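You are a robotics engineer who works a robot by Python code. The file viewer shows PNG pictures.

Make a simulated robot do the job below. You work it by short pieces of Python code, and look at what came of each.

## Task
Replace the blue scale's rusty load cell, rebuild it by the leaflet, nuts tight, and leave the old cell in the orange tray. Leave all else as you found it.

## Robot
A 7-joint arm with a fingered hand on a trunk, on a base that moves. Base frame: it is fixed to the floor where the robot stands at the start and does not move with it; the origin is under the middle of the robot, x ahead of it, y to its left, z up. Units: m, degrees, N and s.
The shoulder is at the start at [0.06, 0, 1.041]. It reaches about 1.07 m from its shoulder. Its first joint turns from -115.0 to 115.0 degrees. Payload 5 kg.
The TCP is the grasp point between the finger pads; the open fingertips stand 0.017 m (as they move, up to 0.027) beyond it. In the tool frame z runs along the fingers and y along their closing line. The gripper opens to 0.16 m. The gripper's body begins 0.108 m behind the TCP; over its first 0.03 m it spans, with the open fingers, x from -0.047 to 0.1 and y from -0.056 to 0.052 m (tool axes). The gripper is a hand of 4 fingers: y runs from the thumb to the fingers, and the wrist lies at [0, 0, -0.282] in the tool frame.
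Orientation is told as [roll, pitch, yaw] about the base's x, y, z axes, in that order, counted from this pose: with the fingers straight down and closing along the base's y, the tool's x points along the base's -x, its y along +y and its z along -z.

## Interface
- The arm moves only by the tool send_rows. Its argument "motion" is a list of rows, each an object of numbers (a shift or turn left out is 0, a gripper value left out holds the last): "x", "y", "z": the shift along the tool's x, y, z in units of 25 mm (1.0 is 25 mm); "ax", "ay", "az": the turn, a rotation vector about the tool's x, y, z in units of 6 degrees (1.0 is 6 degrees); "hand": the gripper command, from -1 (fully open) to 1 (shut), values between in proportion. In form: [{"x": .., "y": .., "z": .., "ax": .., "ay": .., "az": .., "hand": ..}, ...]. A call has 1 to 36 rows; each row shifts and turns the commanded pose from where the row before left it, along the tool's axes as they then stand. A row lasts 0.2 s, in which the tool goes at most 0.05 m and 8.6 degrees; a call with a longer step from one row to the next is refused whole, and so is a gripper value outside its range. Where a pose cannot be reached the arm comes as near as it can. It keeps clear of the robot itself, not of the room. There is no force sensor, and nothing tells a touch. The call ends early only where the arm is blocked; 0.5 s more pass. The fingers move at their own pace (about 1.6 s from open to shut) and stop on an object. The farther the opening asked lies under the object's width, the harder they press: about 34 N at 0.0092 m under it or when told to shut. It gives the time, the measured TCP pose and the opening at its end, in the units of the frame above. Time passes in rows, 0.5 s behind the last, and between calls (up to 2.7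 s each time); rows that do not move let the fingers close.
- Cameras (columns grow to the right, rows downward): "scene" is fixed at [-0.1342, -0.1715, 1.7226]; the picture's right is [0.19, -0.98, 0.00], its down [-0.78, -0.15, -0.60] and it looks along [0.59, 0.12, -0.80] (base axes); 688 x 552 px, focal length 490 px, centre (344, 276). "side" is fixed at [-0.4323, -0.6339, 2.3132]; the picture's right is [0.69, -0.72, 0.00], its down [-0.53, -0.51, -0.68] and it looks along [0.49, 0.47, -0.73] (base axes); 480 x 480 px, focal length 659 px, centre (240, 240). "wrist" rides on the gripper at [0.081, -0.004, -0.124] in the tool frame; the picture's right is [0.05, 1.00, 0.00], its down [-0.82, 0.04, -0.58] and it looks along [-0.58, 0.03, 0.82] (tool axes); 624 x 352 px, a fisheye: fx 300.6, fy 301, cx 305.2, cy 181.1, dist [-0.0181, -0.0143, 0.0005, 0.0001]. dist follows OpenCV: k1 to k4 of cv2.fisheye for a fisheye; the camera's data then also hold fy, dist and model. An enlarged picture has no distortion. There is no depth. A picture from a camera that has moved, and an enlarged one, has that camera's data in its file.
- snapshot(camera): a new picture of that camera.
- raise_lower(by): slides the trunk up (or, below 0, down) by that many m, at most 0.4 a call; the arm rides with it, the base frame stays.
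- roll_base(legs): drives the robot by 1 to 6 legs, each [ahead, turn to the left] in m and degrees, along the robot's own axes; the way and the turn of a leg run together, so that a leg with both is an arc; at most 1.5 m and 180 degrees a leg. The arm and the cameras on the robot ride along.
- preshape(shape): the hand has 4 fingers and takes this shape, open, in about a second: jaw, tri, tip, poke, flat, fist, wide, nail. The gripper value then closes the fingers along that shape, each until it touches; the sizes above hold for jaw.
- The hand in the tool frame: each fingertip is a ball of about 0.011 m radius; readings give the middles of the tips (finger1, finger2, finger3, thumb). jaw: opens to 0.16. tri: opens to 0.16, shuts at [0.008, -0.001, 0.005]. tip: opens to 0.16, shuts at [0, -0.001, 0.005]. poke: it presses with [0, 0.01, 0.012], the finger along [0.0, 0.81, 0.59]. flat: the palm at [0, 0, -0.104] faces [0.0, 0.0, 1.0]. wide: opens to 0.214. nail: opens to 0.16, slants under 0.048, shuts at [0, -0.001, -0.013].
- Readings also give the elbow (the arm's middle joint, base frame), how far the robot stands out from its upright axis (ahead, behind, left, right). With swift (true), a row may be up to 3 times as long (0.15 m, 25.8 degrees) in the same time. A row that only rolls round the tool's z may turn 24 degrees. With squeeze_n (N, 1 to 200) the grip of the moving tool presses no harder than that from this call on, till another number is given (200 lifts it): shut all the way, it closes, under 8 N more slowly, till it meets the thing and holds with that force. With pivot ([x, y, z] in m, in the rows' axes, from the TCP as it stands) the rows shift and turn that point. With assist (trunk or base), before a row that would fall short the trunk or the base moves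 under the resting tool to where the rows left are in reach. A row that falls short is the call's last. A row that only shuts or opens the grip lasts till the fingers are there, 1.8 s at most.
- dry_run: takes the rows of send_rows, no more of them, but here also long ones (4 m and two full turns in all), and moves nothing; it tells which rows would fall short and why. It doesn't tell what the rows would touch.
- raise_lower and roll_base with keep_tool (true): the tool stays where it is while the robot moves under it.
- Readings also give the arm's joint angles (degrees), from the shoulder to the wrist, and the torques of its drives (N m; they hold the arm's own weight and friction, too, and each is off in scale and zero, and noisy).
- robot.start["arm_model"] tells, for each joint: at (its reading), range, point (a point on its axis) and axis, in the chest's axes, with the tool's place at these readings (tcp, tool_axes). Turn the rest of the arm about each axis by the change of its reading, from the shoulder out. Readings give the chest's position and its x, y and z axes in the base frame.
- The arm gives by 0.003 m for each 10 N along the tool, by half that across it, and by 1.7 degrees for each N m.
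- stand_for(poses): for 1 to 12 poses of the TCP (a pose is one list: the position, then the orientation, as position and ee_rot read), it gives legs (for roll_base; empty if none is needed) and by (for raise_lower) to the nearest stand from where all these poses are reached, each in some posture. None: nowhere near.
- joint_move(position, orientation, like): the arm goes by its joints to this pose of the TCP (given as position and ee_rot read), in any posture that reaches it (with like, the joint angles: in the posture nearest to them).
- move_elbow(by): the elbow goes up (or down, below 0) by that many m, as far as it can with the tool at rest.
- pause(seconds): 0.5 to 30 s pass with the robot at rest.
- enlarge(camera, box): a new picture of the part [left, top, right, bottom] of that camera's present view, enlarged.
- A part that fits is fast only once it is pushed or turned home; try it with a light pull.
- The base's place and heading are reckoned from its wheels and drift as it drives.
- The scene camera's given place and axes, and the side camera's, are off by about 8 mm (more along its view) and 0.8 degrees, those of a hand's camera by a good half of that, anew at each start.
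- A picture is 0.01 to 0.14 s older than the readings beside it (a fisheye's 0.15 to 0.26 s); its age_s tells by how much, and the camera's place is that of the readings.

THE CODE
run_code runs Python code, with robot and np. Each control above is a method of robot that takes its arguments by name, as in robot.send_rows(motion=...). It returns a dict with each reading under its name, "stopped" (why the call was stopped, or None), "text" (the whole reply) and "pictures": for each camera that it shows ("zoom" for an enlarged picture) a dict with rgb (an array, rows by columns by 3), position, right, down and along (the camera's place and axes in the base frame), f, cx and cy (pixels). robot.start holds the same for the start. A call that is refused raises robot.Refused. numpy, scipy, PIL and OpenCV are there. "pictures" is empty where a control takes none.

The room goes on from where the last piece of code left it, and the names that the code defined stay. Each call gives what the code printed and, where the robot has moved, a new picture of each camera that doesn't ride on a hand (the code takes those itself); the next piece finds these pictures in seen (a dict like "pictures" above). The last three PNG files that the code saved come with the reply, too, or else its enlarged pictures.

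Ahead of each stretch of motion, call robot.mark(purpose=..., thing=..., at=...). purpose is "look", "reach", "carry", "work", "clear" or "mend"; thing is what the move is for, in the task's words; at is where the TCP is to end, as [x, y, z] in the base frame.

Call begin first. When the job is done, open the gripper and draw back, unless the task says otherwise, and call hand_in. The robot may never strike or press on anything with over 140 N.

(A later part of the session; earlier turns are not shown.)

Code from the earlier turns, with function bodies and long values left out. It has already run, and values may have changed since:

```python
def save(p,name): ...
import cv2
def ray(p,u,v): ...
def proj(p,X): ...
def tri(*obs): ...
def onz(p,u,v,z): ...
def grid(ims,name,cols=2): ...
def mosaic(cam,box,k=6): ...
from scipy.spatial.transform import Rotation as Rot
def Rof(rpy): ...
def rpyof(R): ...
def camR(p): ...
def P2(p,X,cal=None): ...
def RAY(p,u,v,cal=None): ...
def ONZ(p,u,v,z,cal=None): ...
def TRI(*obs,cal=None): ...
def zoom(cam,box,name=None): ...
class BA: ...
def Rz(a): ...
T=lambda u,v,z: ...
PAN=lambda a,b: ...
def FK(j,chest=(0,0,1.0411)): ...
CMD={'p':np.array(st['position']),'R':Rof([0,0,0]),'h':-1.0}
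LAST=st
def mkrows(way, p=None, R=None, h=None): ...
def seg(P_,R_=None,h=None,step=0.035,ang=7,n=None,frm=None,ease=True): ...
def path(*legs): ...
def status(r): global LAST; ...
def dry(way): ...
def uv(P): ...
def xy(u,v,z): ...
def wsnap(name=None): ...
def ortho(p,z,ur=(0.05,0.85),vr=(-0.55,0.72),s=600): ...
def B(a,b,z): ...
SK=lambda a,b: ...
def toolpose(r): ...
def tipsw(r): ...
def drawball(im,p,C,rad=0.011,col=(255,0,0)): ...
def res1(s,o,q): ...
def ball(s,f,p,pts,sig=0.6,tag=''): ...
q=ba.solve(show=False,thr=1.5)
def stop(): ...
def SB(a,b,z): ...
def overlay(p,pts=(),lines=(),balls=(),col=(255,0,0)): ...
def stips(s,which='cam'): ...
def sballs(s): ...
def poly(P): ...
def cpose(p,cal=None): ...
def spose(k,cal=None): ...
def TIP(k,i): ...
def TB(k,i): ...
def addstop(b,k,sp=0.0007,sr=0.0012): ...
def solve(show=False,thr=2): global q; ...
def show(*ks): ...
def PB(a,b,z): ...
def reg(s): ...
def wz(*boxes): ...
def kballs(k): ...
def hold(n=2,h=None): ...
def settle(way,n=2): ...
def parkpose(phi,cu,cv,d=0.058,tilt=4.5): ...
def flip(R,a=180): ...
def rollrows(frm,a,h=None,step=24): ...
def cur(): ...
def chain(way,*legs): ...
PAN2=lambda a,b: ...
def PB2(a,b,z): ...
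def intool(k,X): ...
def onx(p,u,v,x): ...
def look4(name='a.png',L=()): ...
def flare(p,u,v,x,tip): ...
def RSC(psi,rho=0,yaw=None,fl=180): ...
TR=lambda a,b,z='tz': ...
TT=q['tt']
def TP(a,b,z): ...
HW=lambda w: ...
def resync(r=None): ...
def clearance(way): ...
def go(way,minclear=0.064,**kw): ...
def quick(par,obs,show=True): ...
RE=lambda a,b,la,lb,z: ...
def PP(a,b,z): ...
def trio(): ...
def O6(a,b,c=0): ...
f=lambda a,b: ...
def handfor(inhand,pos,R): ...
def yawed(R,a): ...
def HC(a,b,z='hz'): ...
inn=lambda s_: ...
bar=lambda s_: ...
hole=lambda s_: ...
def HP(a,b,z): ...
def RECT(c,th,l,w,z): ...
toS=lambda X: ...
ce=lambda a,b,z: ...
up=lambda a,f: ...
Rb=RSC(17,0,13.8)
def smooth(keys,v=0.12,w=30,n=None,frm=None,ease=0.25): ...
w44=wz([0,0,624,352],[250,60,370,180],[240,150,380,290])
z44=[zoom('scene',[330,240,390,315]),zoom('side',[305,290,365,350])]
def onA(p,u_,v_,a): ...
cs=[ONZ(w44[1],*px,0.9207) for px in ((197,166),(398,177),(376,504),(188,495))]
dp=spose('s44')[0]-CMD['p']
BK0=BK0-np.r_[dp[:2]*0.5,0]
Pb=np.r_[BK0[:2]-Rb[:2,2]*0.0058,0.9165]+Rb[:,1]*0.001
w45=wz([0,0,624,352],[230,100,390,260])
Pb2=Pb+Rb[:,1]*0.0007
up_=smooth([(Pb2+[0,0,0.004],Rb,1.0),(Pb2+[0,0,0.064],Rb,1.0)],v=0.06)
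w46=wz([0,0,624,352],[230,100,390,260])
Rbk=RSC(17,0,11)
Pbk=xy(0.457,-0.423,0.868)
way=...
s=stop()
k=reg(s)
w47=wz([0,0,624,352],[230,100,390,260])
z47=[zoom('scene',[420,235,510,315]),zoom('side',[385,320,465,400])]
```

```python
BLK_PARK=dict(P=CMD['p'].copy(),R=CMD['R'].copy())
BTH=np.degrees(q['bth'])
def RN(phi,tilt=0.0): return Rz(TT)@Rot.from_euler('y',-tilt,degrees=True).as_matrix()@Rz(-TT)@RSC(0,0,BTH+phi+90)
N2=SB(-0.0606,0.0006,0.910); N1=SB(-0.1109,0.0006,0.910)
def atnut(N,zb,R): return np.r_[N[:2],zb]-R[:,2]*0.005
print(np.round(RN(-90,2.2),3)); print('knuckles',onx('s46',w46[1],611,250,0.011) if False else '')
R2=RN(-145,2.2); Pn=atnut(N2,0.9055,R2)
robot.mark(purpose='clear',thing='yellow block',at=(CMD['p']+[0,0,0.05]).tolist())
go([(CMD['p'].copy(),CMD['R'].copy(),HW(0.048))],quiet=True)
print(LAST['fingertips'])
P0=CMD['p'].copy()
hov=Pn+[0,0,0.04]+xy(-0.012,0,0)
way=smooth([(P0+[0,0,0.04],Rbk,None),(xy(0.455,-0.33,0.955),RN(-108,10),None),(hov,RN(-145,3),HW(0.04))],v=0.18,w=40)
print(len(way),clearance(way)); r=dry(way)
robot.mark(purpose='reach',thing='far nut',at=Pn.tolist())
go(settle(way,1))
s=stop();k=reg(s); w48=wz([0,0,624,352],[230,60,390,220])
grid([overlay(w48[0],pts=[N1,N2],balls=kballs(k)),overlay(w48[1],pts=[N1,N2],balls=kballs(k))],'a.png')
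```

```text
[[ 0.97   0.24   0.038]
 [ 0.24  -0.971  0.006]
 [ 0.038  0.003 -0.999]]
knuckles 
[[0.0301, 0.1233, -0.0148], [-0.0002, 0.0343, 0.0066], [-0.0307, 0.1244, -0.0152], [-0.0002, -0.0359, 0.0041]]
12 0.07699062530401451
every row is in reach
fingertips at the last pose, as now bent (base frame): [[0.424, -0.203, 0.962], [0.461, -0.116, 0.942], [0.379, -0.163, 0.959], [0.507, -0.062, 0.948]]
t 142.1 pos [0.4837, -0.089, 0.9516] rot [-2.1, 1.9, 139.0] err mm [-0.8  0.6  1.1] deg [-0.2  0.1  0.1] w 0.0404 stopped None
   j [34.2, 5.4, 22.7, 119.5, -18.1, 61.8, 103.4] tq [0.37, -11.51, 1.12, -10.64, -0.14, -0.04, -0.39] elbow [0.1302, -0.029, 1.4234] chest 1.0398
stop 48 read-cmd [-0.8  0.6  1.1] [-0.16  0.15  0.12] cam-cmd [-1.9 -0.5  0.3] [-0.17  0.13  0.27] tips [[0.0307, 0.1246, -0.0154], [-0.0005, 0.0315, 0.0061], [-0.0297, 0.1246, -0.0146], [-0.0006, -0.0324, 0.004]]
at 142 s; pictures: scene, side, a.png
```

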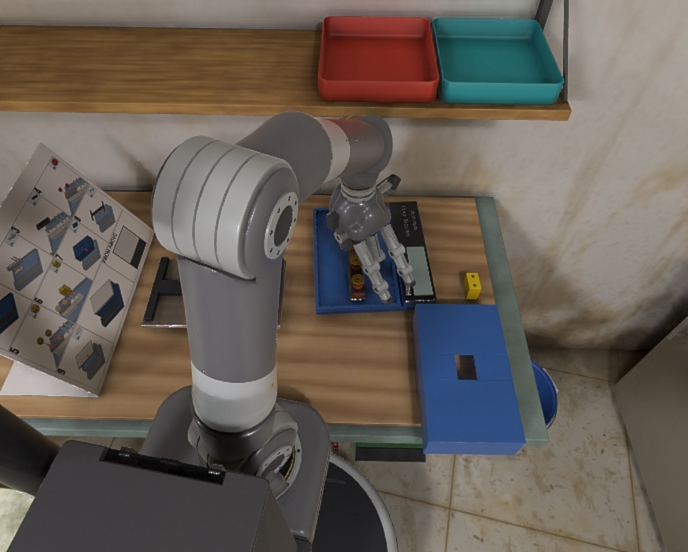

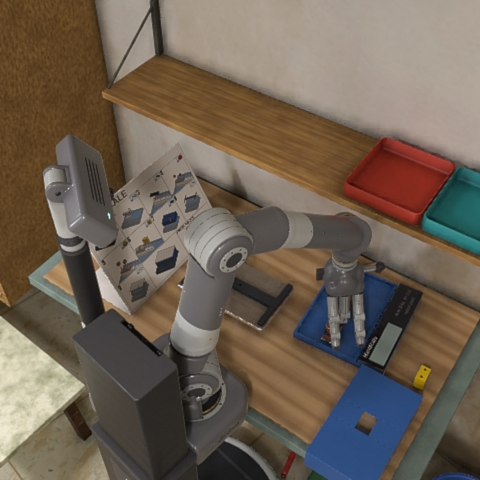

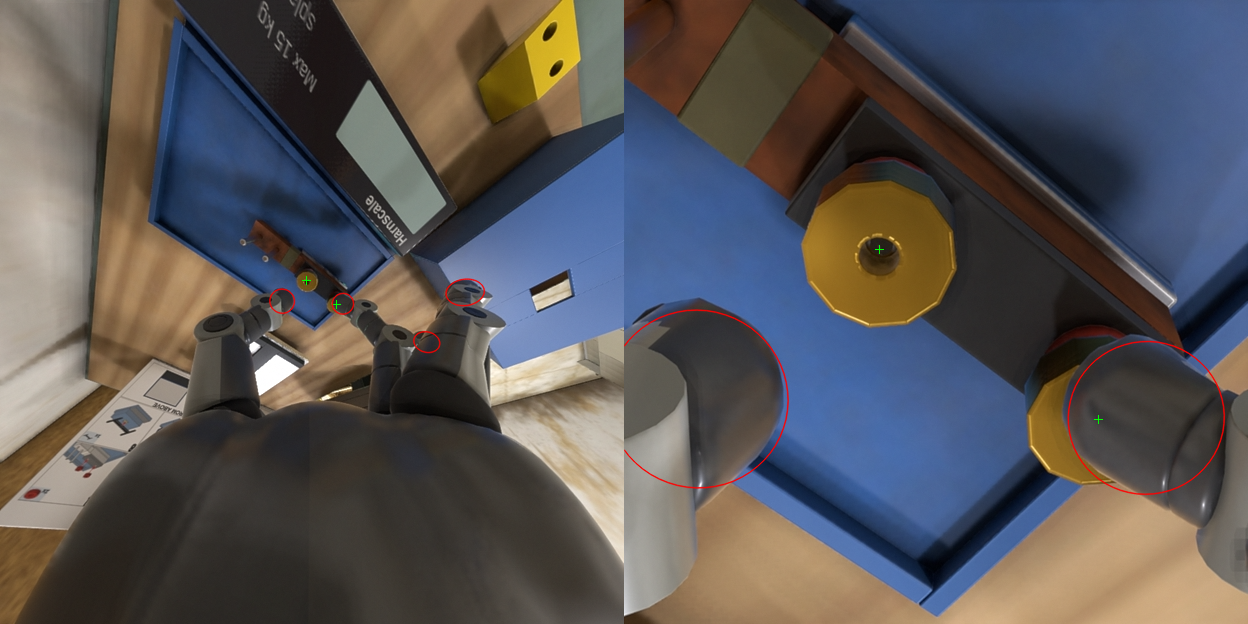

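```python
X,res=TRI((w44[2],269,246),(w46[1],277,456),(w48[1],255,254)); print(toS(X),res)
X,res=TRI((w44[2],269,246),(w46[1],277,456),(w48[1],255,254),(z44[0],316,147),(z44[1],275,174)); print(toS(X),res)
for p,u_,v_ in ((w44[2],269,246),(w46[1],277,456),(w48[1],255,254)): print(toS(ONZ(p,u_,v_,0.910)))
N2=SB(-0.0607,0.0011,0.910); N1=SB(-0.1110,0.0011,0.910)
Pn=atnut(N2,0.9055,R2)
way=smooth([(Pn+[0,0,0.018],R2,HW(0.039)),(Pn,R2,HW(0.038))],v=0.06)
print(clearance(way))
go(settle(way,1))
s=stop();k=reg(s); w49=wz([0,0,624,352],[230,100,390,260])
z49=[zoom('scene',[320,220,410,310]),zoom('side',[300,275,380,355])]
grid([overlay(w49[0],pts=[N1,N2],balls=kballs(k)),overlay(w49[1],pts=[N1,N2,spose(k)[0]],balls=kballs(k))]+[z['rgb'] for z in z49],'a.png')
```

```text
[-0.0608  0.0012  0.9099] [array([-0.4,  1.2]), array([-0.3, -0. ]), array([-0.4, -1.4])]
[-6.070e-02  7.000e-04  9.102e-01] [array([2.8, 1.7]), array([2.3, 0.4]), array([ 0.9, -3.4]), array([-3.6,  0.3]), array([-1.1, -1. ])]
[-0.0605  0.0012  0.91  ]
[-0.0607  0.0011  0.91  ]
[-0.061   0.0013  0.91  ]
0.06464843237987744
t 143.5 pos [0.4957, -0.0864, 0.9104] rot [-1.3, 1.5, 138.9] err mm [-0.4  0.8 -0.1] deg [-0.4  0.2 -0. ] w 0.0389 stopped None
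   j [36.2, 11.5, 26.9, 119.6, -21.4, 56.7, 110.4] tq [-1.35, -12.07, 2.27, -8.89, -0.02, 0.25, -0.28] elbow [0.1652, -0.0508, 1.4123] chest 1.0421
stop 49 read-cmd [-0.4  0.8 -0.1] [-0.37  0.19 -0.  ] cam-cmd [-0.8 -0.3  0.5] [-0.23  0.3   0.13] tips [[0.0307, 0.1246, -0.0154], [-0.0001, 0.0306, 0.0061], [-0.0301, 0.1218, -0.0122], [-0.0003, -0.032, 0.0039]]
at 143 s; pictures: scene, side, a.png
```

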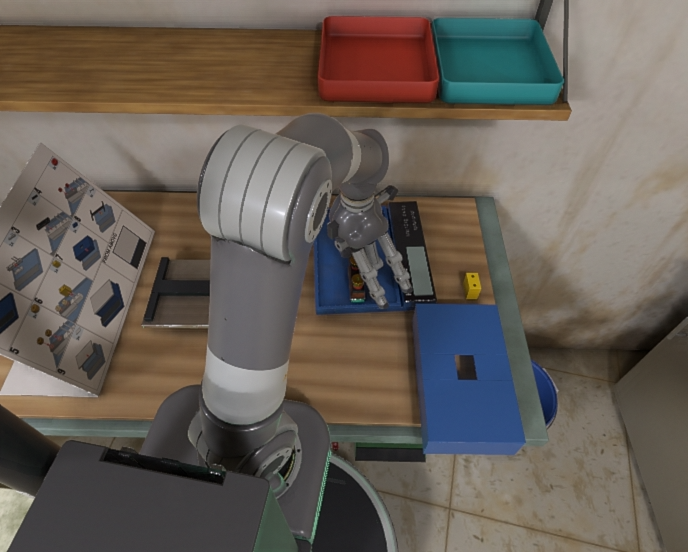

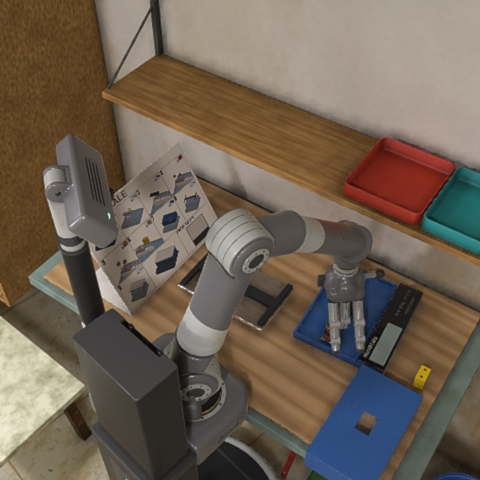

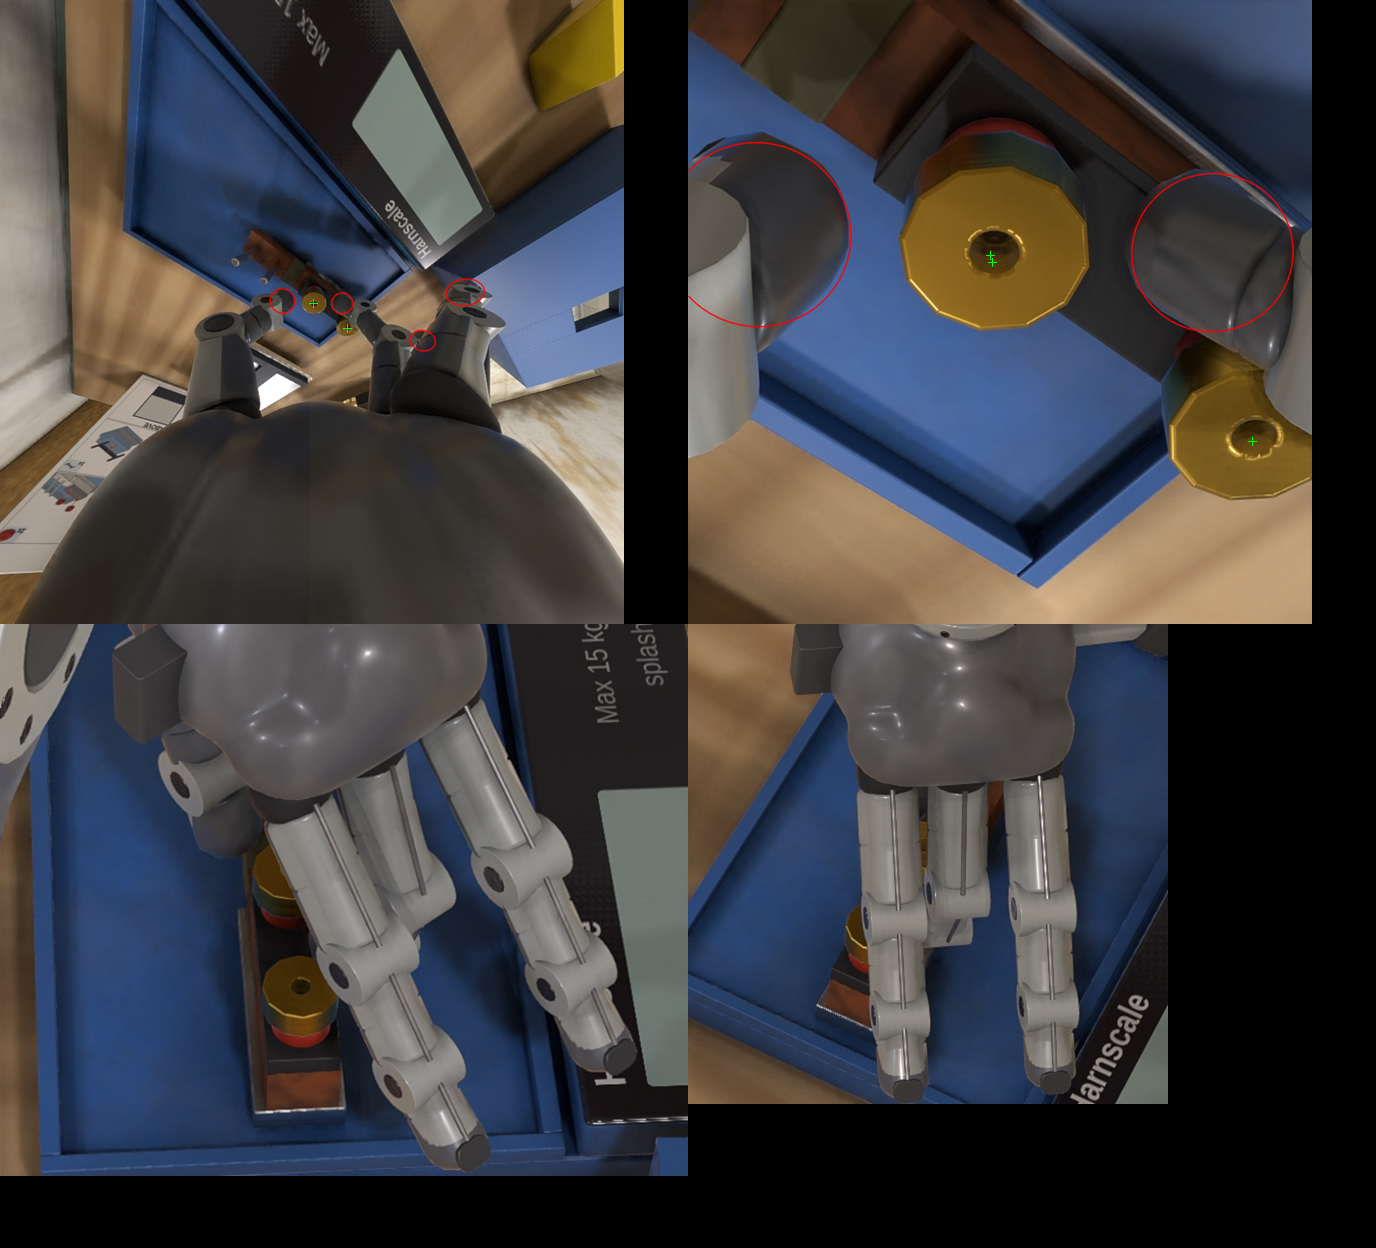

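```python
from scipy.ndimage import map_coordinates, gaussian_filter
from scipy.optimize import minimize
def brass(im):
    f=im.astype(float); return gaussian_filter(f[...,0]*0.7+f[...,1]*0.5-f[...,2]*1.2,0.8)
def gon(c,r,th,n=12): 
    a=th+np.arange(n)*2*np.pi/n; return np.c_[c[0]+r*np.cos(a),c[1]+r*np.sin(a),np.full(n,c[2])]
def fitnut(p,C,r=0.0125,free='r'):
    G=brass(p['rgb']); t=np.linspace(0.1,0.9,7)[:,None,None]
    def pts(x,dr):
        c=np.r_[x[0],x[1],C[2] if free=='r' else x[3]]; V=gon(c,(x[3] if free=='r' else r)+dr,x[2]); return P2(p,(V*(1-t)+np.roll(V,-1,0)*t).reshape(-1,3))-0.5
    def sc(x,d=0.00025):
        a,b=pts(x,-d),pts(x,d); g=map_coordinates(G,a.T[::-1],order=1,mode='nearest')-map_coordinates(G,b.T[::-1],order=1,mode='nearest')
        return -np.mean(np.tanh(g/60))
    best=None; S=np.array([1e-3,1e-3,0.1,1e-3])
    for th in np.radians([0,10,20]):
        x=np.r_[C[0],C[1],th,r if free=='r' else C[2]]
        for d in (0.0012,0.0005,0.0002):
            x=minimize(lambda y:sc(y*S,d),x/S,method='Nelder-Mead',options=dict(xatol=0.01,fatol=1e-4,initial_simplex=np.vstack([x/S,x/S+np.eye(4)*d*800]))).x*S
        f=sc(x,0.0002)
        if best is None or f<best[0]: best=(f,x)
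    x=best[1]; c=np.r_[x[0],x[1],C[2] if free=='r' else x[3]]; rr=x[3] if free=='r' else r
    return dict(c=c,r=rr,th=(np.degrees(x[2])-BTH)%30,score=-best[0],L=poly(list(gon(c,rr,x[2]))))
ims=[]
for p,N in ((w44[2],N2),(w44[2],N1),(w48[1],N2),(w49[1],N2)):
    f=fitnut(p,N); print(toS(f['c']),round(f['r'],5),round(f['th'],1),round(f['score'],2)); ims.append(overlay(p,lines=f['L']))
grid(ims,'a.png')
```

```text
[-0.0608  0.001   0.91  ] 0.01307 29.4 0.7
[-1.111e-01  9.000e-04  9.100e-01] 0.01301 0.2 0.56
[-0.0613  0.0017  0.91  ] 0.01312 29.8 0.78
[-6.08e-02  4.00e-04  9.10e-01] 0.01294 0.0 0.78
at 143 s; pictures: a.png
```

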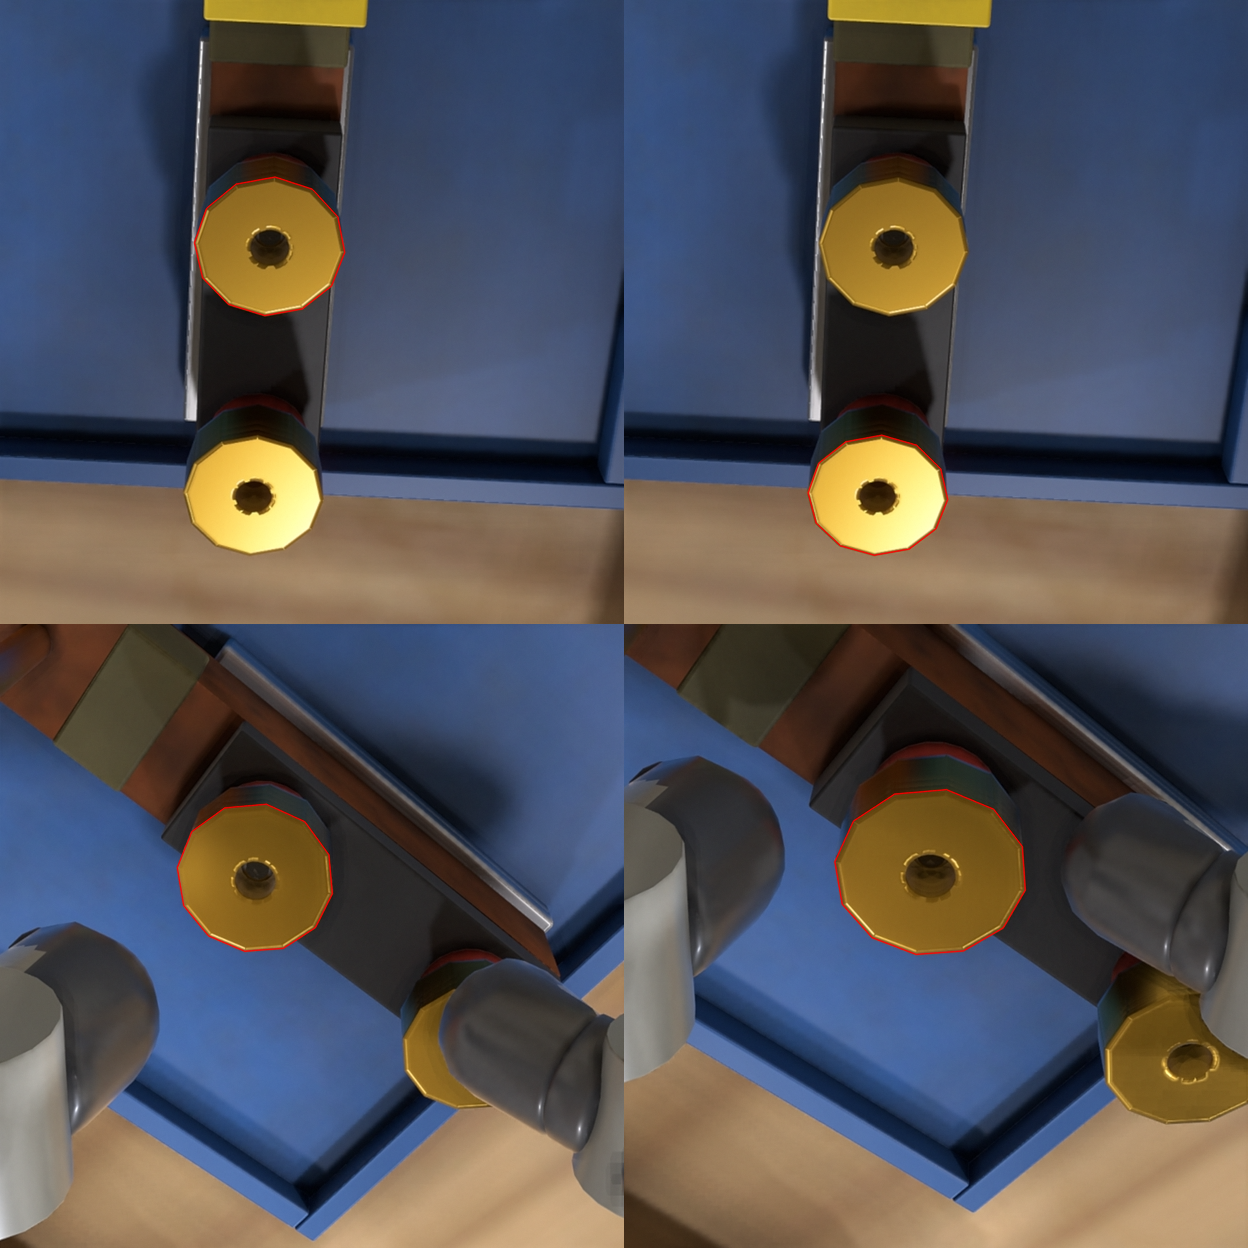

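```python
robot.mark(purpose='work',thing='far nut',at=Pn.tolist())
go([(Pn,R2,1.0)]*3,squeeze_n=30)
s=stop();k=reg(s); w50=wz([230,100,390,260]); f0=fitnut(w50[0],N2,0.013,'z'); print(toS(f0['c']),f0['th'],f0['score'])
way=[(Pn,R2@Rz(np.radians(-a)),1.0) for a in (6,18,38,62,86,102,108)]
print(np.round(way[-1][1]-RN(-37,2.2),4).max())
go(settle(way,1))
s=stop();k=reg(s); w51=wz([230,100,390,260]); f1=fitnut(w51[0],N2,0.013,'z'); print(toS(f1['c']),f1['th'],f1['score'])
z51=[zoom('scene',[320,220,410,310]),zoom('side',[300,275,380,355])]
grid([overlay(w50[0],lines=f0['L']),overlay(w51[0],lines=f1['L'])]+[z['rgb'] for z in z51],'a.png')
```

```text
t 145.2 pos [0.4945, -0.0857, 0.9088] rot [-1.3, 1.4, 138.9] err mm [-1.6  1.5 -1.7] deg [-0.3  0.3 -0. ] w 0.0217 stopped None
   j [36.1, 11.5, 26.9, 119.7, -21.5, 56.5, 110.6] tq [-0.59, -12.76, 1.81, -10.82, -0.33, -0.05, -0.33] elbow [0.1652, -0.0508, 1.4123] chest 1.0419
stop 50 read-cmd [-1.6  1.5 -1.7] [-0.3   0.26 -0.  ] cam-cmd [-0.   0.9 -0. ] [-0.26  0.38 -0.01] tips [[0.0301, 0.1115, -0.0034], [0.001, 0.0205, 0.0059], [-0.0301, 0.1083, -0.002], [-0.0005, -0.0213, 0.0024]]
[-6.08e-02  4.00e-04  9.11e-01] 1.3732891710887447 0.6430489803539347
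0.0
t 147.0 pos [0.496, -0.0838, 0.9101] rot [1.4, 1.2, -113.4] err mm [-0.1  3.4 -0.4] deg [ 0.2  0.4 -0.3] w 0.0214 stopped None
   j [49.1, 13.4, 41.4, 119.6, -25.9, 57.1, 6.5] tq [1.42, -12.38, 1.57, -11.2, -1.29, -0.24, -0.77] elbow [0.1574, -0.0741, 1.4101] chest 1.0421
stop 51 read-cmd [-0.1  3.4 -0.4] [ 0.2   0.41 -0.32] cam-cmd [-0.2  2.9 -0.5] [ 0.12  0.22 -0.16] tips [[0.0304, 0.0995, 0.0033], [0.001, 0.0205, 0.0059], [-0.0303, 0.1032, 0.002], [-0.0005, -0.0213, 0.0024]]
[-0.0607  0.0015  0.9115] 1.9602972510116814 0.7269795829943398
at 147 s; pictures: scene, side, a.png
```

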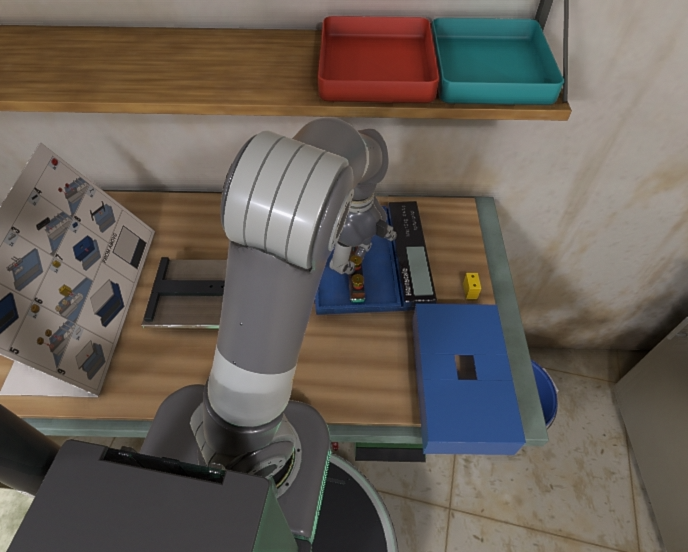

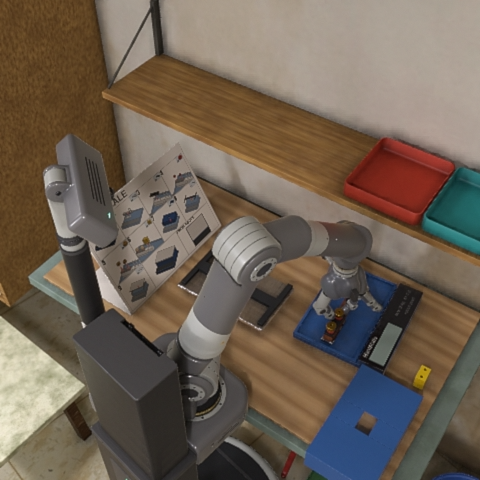

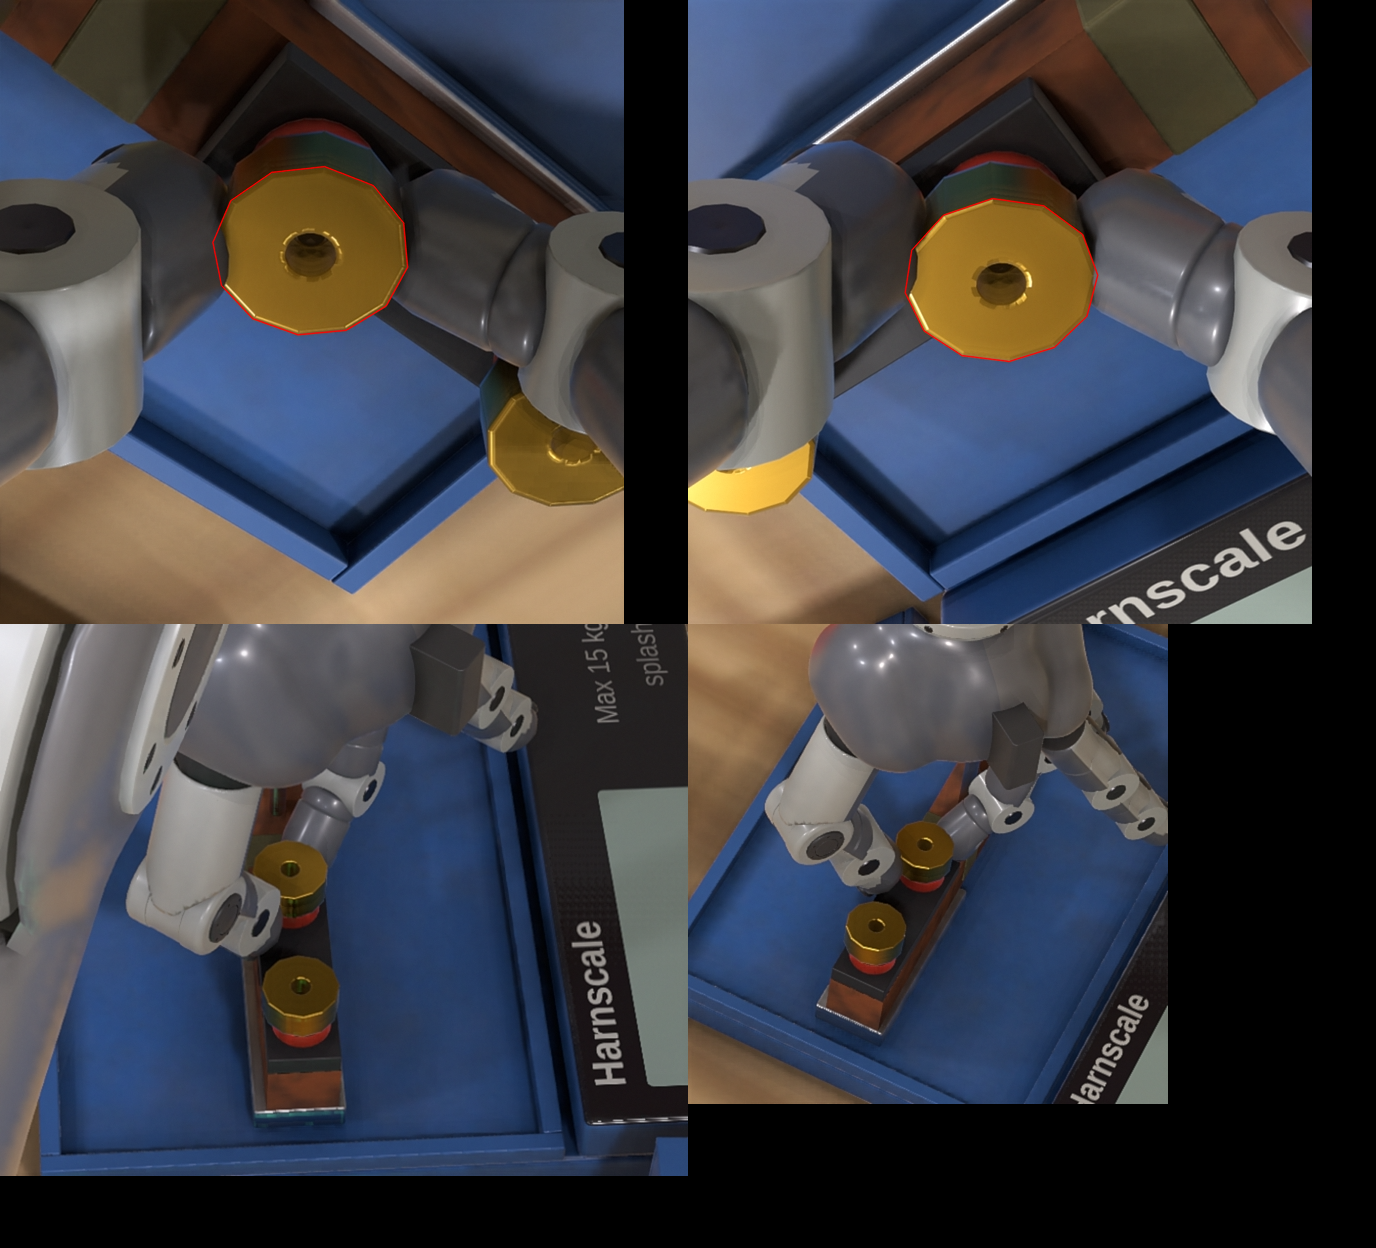

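```python
z51b=[zoom('scene',[330,240,390,315]),zoom('side',[305,290,365,350])]
for p in (z44[0],z51b[0],z44[1],z51b[1]):
    for N in (N2,N1):
        f=fitnut(p,N-[0,0.0008,0],0.013,'r'); print(p['cam'],toS(f['c']),round(f['r'],5),round(f['th'],1),round(f['score'],2))
cr=lambda p,b:cv2.resize(p['rgb'][b[1]:b[3],b[0]:b[2]],None,fx=3,fy=3,interpolation=cv2.INTER_CUBIC)
grid([cr(z44[0],(230,90,410,270)),cr(z51b[0],(230,90,410,270)),cr(z44[1],(190,110,370,290)),cr(z51b[1],(190,110,370,290))],'a.png')
w51b=wz([0,0,624,352],[270,130,350,210])
grid([p['rgb'] for p in w51b],'b.png')
```

```text
scene [-6.11e-02 -4.00e-04  9.10e-01] 0.01312 28.8 0.4
scene [-1.111e-01 -2.000e-04  9.100e-01] 0.01316 29.6 0.41
scene [-6.08e-02 -4.00e-04  9.10e-01] 0.01311 3.9 0.32
scene [-1.112e-01 -2.000e-04  9.100e-01] 0.01316 29.7 0.36
side [-6.13e-02 -1.00e-04  9.10e-01] 0.01313 30.0 0.37
side [-0.1114 -0.      0.91  ] 0.01318 29.6 0.37
side [-0.0611 -0.      0.91  ] 0.01312 2.1 0.34
side [-0.1114 -0.      0.91  ] 0.01321 29.5 0.35
at 147 s; pictures: a.png, b.png
```

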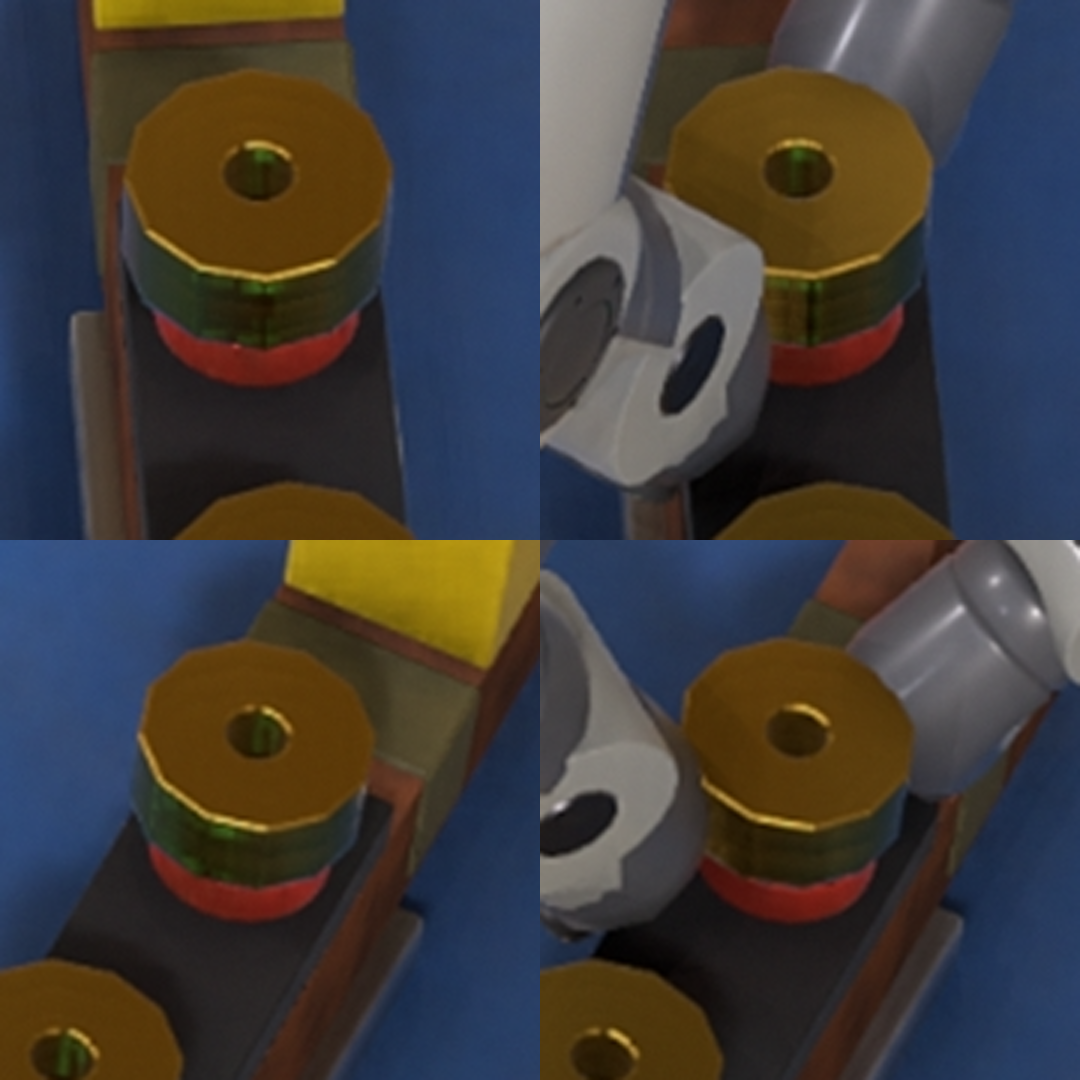

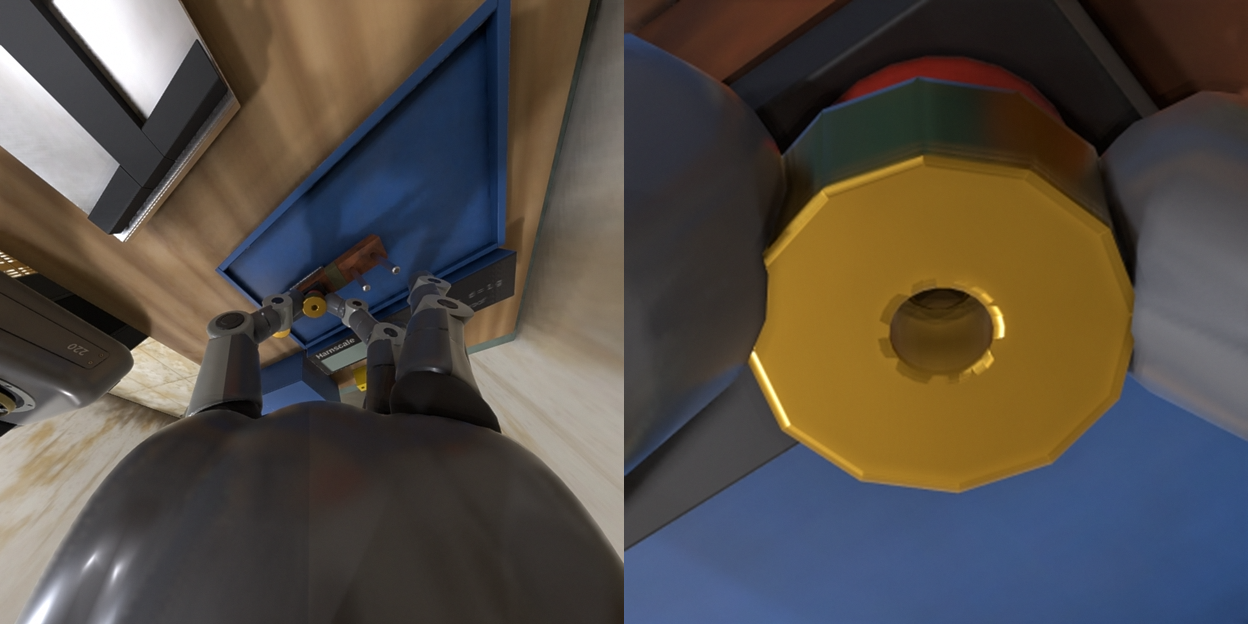

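```python
def rollway(P,tilt,p0,p1,h,step=23.5):
    n=int(np.ceil(abs(p1-p0)/step-1e-9)); return [(P.copy(),RN(p0+(p1-p0)*i/n,tilt),h) for i in range(1,n+1)]
HO=HW(0.038)
go([(Pn,CMD['R'],HO)],squeeze_n=200)
s=stop();k=reg(s); w52=wz([230,100,390,260]); f2=fitnut(w52[0],N2,0.013,'z'); print(toS(f2['c']),f2['th'],f2['score'])
go(rollway(Pn,2.2,-37,-145,HO)+[(Pn,R2,HO),(Pn,R2,1.0),(Pn,R2,1.0)])
s=stop();k=reg(s); w53=wz([230,100,390,260]); f3=fitnut(w53[0],N2,0.013,'z'); print(toS(f3['c']),f3['th'],f3['score'])
go(settle(rollway(Pn,2.2,-145,-37,1.0),1))
s=stop();k=reg(s); w54=wz([230,100,390,260]); f4=fitnut(w54[0],N2,0.013,'z'); print(toS(f4['c']),f4['th'],f4['score'])
z54=[zoom('scene',[330,240,390,315]),zoom('side',[305,290,365,350])]
for p in z54:
    f=fitnut(p,N2-[0,0.0008,0],0.013,'r'); print(p['cam'],toS(f['c']),round(f['r'],5),round(f['th'],1),round(f['score'],2))
grid([overlay(w52[0],lines=f2['L']),overlay(w53[0],lines=f3['L']),overlay(w54[0],lines=f4['L']),cr(z44[1],(190,110,370,290)),cr(z51b[1],(190,110,370,290)),cr(z54[1],(190,110,370,290))],'a.png',3)
```

```text
t 148.5 pos [0.4957, -0.0865, 0.9106] rot [1.9, 0.8, -113.3] err mm [-0.4  0.7  0.1] deg [-0.4  0.1 -0.2] w 0.0386 stopped None
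   j [49.2, 13.1, 41.3, 119.9, -26.1, 56.8, 6.6] tq [-0.34, -11.64, 2.8, -10.16, -0.18, -0.07, -0.31] elbow [0.1577, -0.0682, 1.4106] chest 1.0421
stop 52 read-cmd [-0.4  0.7  0.1] [-0.37  0.11 -0.24] cam-cmd [-0.7  1.  -0.5] [-0.34  0.16 -0.05] tips [[0.0301, 0.1235, -0.015], [-0.0006, 0.0304, 0.0059], [-0.0299, 0.1234, -0.0127], [-0.0004, -0.0322, 0.0044]]
[-6.03e-02  5.00e-04  9.12e-01] 3.3220876243064055 0.8686235903820998
t 151.9 pos [0.5003, -0.087, 0.9097] rot [-1.7, 1.5, 138.6] err mm [ 4.2  0.2 -0.8] deg [-0.1 -0.1 -0.3] w 0.0253 stopped None
   j [36.5, 11.7, 26.9, 119.5, -21.1, 56.0, 110.4] tq [-1.04, -12.31, 2.75, -5.17, 0.45, 2.71, -0.33] elbow [0.1647, -0.0514, 1.4124] chest 1.0409
stop 53 read-cmd [ 4.2  0.2 -0.8] [-0.06 -0.08 -0.29] cam-cmd [ 2.3 -2.6 -1.1] [-0.1  -0.15 -0.22] tips [[0.0295, 0.1021, 0.0026], [0.0004, 0.0213, 0.0042], [-0.0298, 0.1052, -0.0007], [0.0006, -0.0183, 0.0028]]
[-6.14e-02  8.00e-04  9.11e-01] 12.264640623892392 0.6405861474730996
t 153.4 pos [0.4932, -0.0835, 0.9101] rot [1.7, 1.3, -113.2] err mm [-2.9  3.7 -0.4] deg [ 0.2  0.1 -0.1] w 0.0251 stopped None
   j [50.1, 13.3, 42.4, 120.0, -26.0, 56.8, 6.7] tq [2.66, -11.71, 0.92, -11.73, -1.42, -0.78, -0.34] elbow [0.1568, -0.0733, 1.414] chest 1.0413
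stop 54 read-cmd [-2.9  3.7 -0.4] [ 0.17  0.1  -0.13] cam-cmd [-3.2  3.4 -0.6] [ 0.11  0.22 -0.16] tips [[0.0295, 0.1021, 0.0026], [-0.0002, 0.0226, 0.0037], [-0.0306, 0.0959, 0.0035], [-0.0004, -0.0181, 0.003]]
[-0.0629  0.001   0.9119] 29.245040076745067 0.663222538862545
scene [-6.11e-02 -2.00e-04  9.10e-01] 0.0131 28.2 0.33
side [-6.14e-02  3.00e-04  9.10e-01] 0.01311 29.2 0.31
at 153 s; pictures: scene, side, a.png
```

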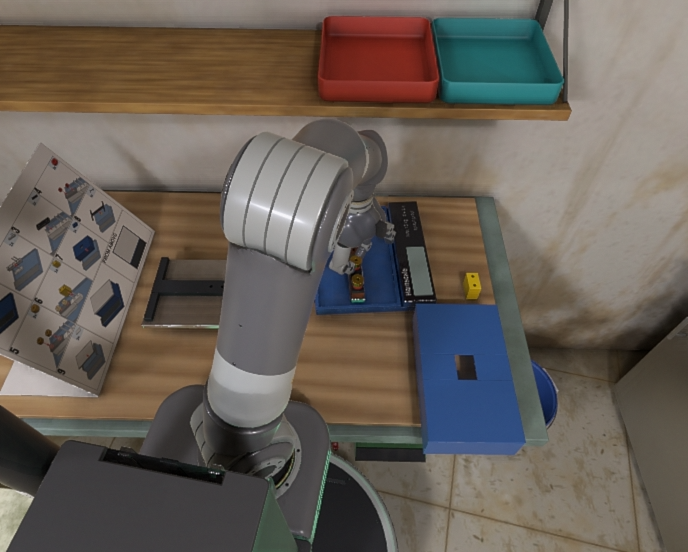

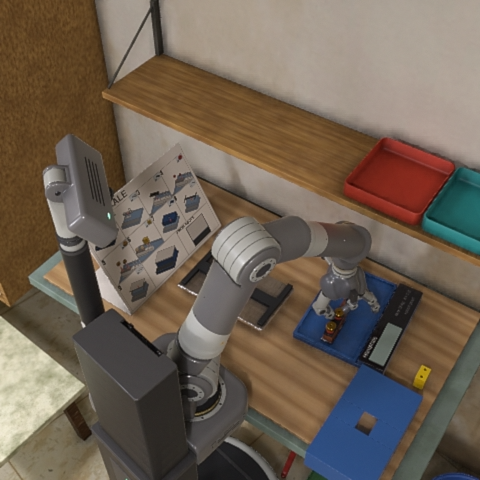

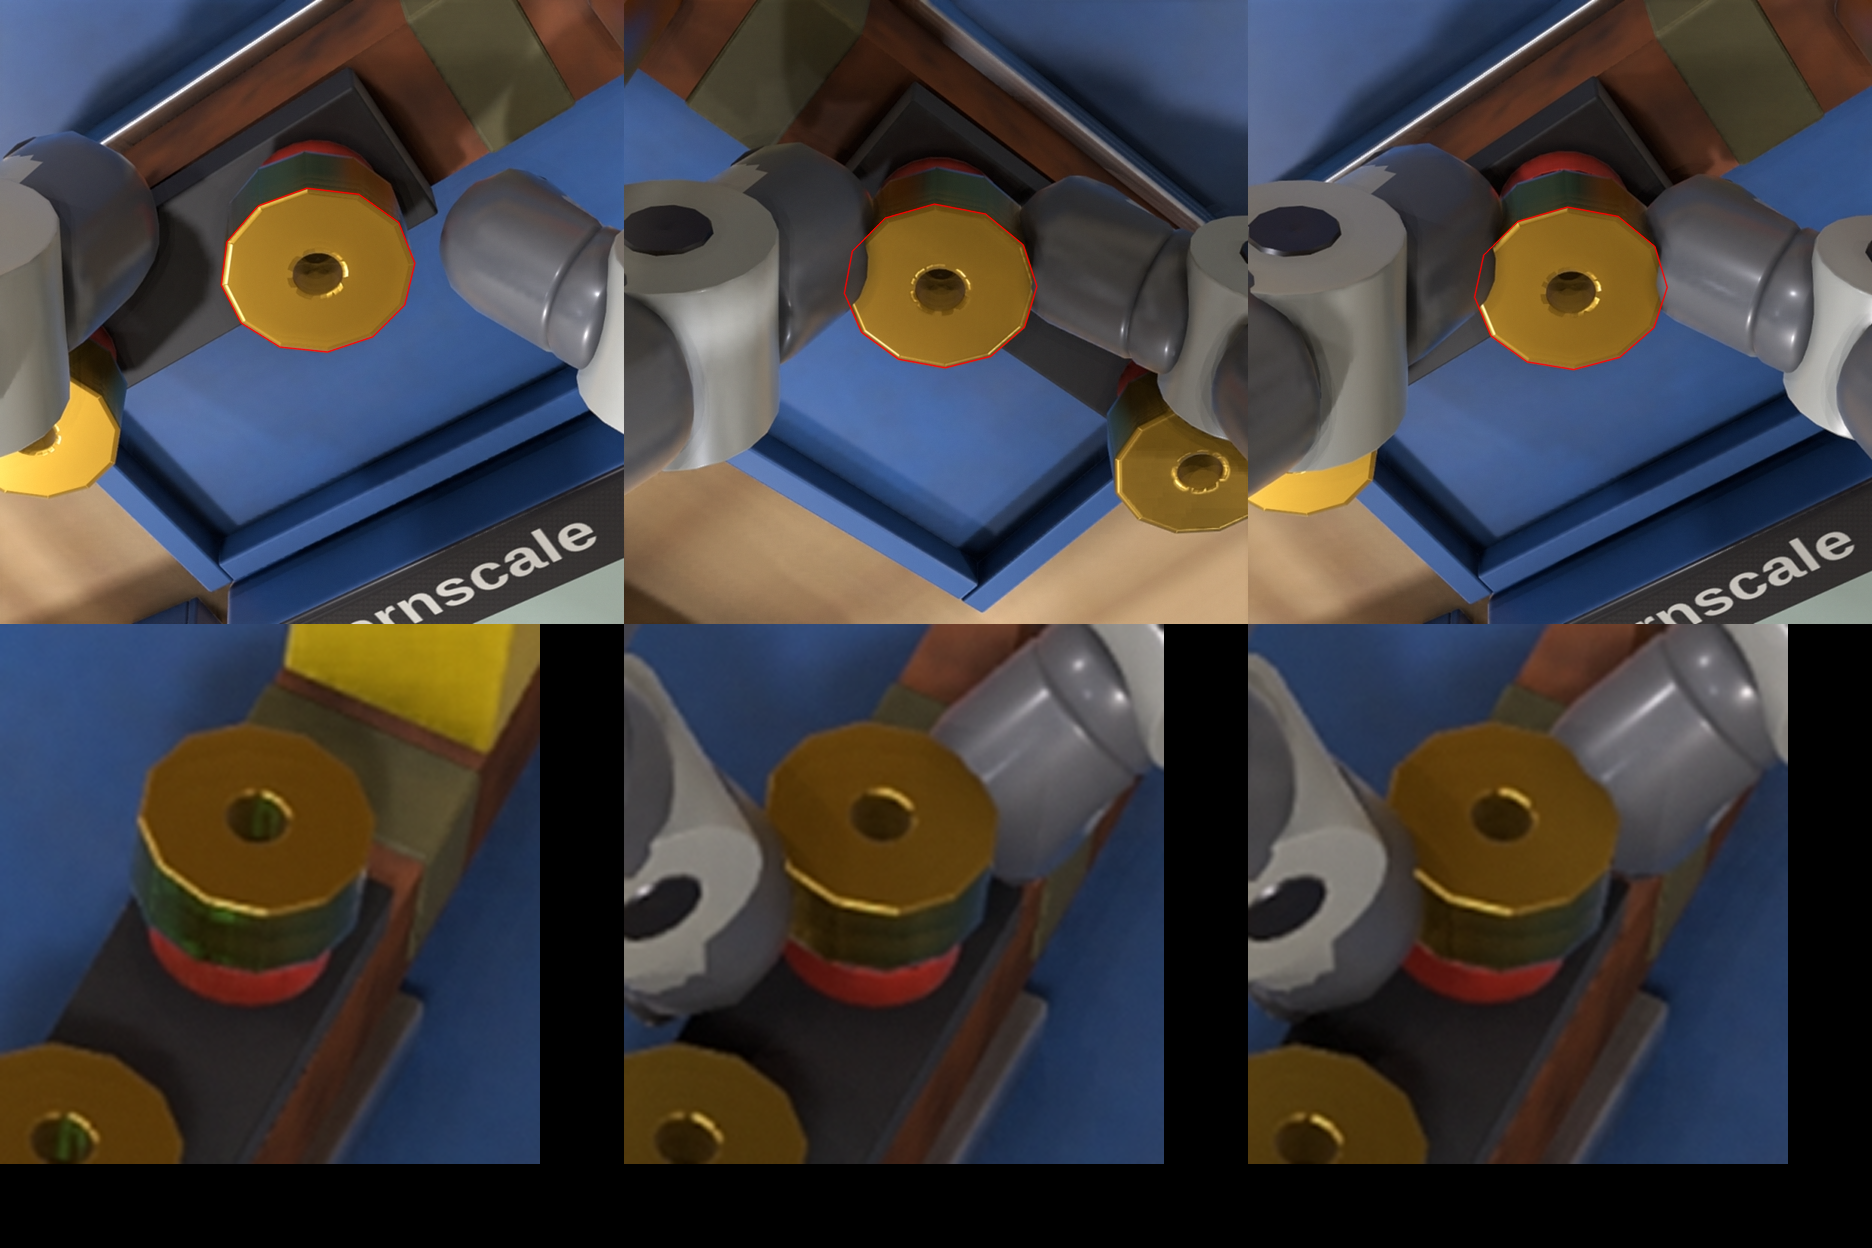

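```python
Sax=Rz(q['bth'])
Pn=Pn+Sax@np.array([0.001,-0.0015,0.0003])
def nutlook(N,z=None):
    s=stop();k=reg(s); w=wz([230,100,390,260])[0]; C=np.r_[N[:2],z or N[2]]
    f=fitnut(w,C,0.013,'z'); t=intool(k,f['c'])
    print('   nut',toS(f['c']),'th',round(f['th'],1),'sc',round(f['score'],2),'in tool mm',np.round(t*1000,1)); return w,f
def stroke(P,tilt,p0,p1,sq=10,ho=HO,dz=0.0):
    # open where it stands, roll back to p0, close, roll to p1
    pc=p1
    way=[(CMD['p'].copy(),CMD['R'].copy(),ho),(P,RN(pc,tilt),ho)]+rollway(P,tilt,pc,p0,ho)+[(P,RN(p0,tilt),ho),(P,RN(p0,tilt),1.0)]+rollway(P,tilt,p0,p1,1.0)
    return go(way,squeeze_n=sq)
ims=[]
for i in range(2):
    stroke(Pn,2.2,-145,-37)
    w,f=nutlook(N2,0.911); ims.append(overlay(w,lines=f['L']))
    ims.append(cr(zoom('side',[305,290,365,350]),(190,110,370,290)))
grid(ims,'a.png')
```

```text
t 162.6 pos [0.4966, -0.0844, 0.9109] rot [1.5, 1.3, -113.1] err mm [-0.9  4.   0.1] deg [ 0.2  0.3 -0. ] w 0.0228 stopped None
   j [48.6, 13.3, 40.6, 119.5, -25.3, 57.2, 5.5] tq [2.65, -11.91, 0.3, -11.29, -1.98, -0.85, -0.64] elbow [0.1588, -0.0721, 1.4113] chest 1.0414
stop 55 read-cmd [-0.9  4.   0.1] [ 0.25  0.28 -0.03] cam-cmd [-2.1  5.2  1. ] [0.44 0.33 0.16] tips [[0.0301, 0.0948, 0.0042], [0.0007, 0.021, 0.0049], [-0.0304, 0.0939, 0.0045], [-0.0004, -0.0203, 0.0044]]
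   nut [-0.061   0.0012  0.9125] th 28.7 sc 0.83 in tool mm [-3.1  1.3 -1.2]
t 168.0 pos [0.4961, -0.0852, 0.9106] rot [1.5, 1.3, -113.0] err mm [-1.4  3.2 -0.2] deg [0.2 0.3 0.1] w 0.022 stopped None
   j [49.6, 13.7, 41.9, 119.5, -26.1, 57.2, 6.1] tq [2.02, -11.8, 1.0, -11.04, -1.45, -0.84, -0.55] elbow [0.1554, -0.0737, 1.4085] chest 1.0414
stop 56 read-cmd [-1.4  3.2 -0.2] [0.25 0.28 0.07] cam-cmd [-1.9  3.6  0.2] [0.27 0.27 0.18] tips [[0.0301, 0.0948, 0.0042], [0.0008, 0.0197, 0.0053], [-0.0298, 0.0971, 0.0042], [-0.0002, -0.023, 0.0038]]
   nut [-0.0617  0.001   0.9127] th 5.2 sc 0.82 in tool mm [-2.4  0.6 -1.9]
at 168 s; pictures: scene, side, a.png
```

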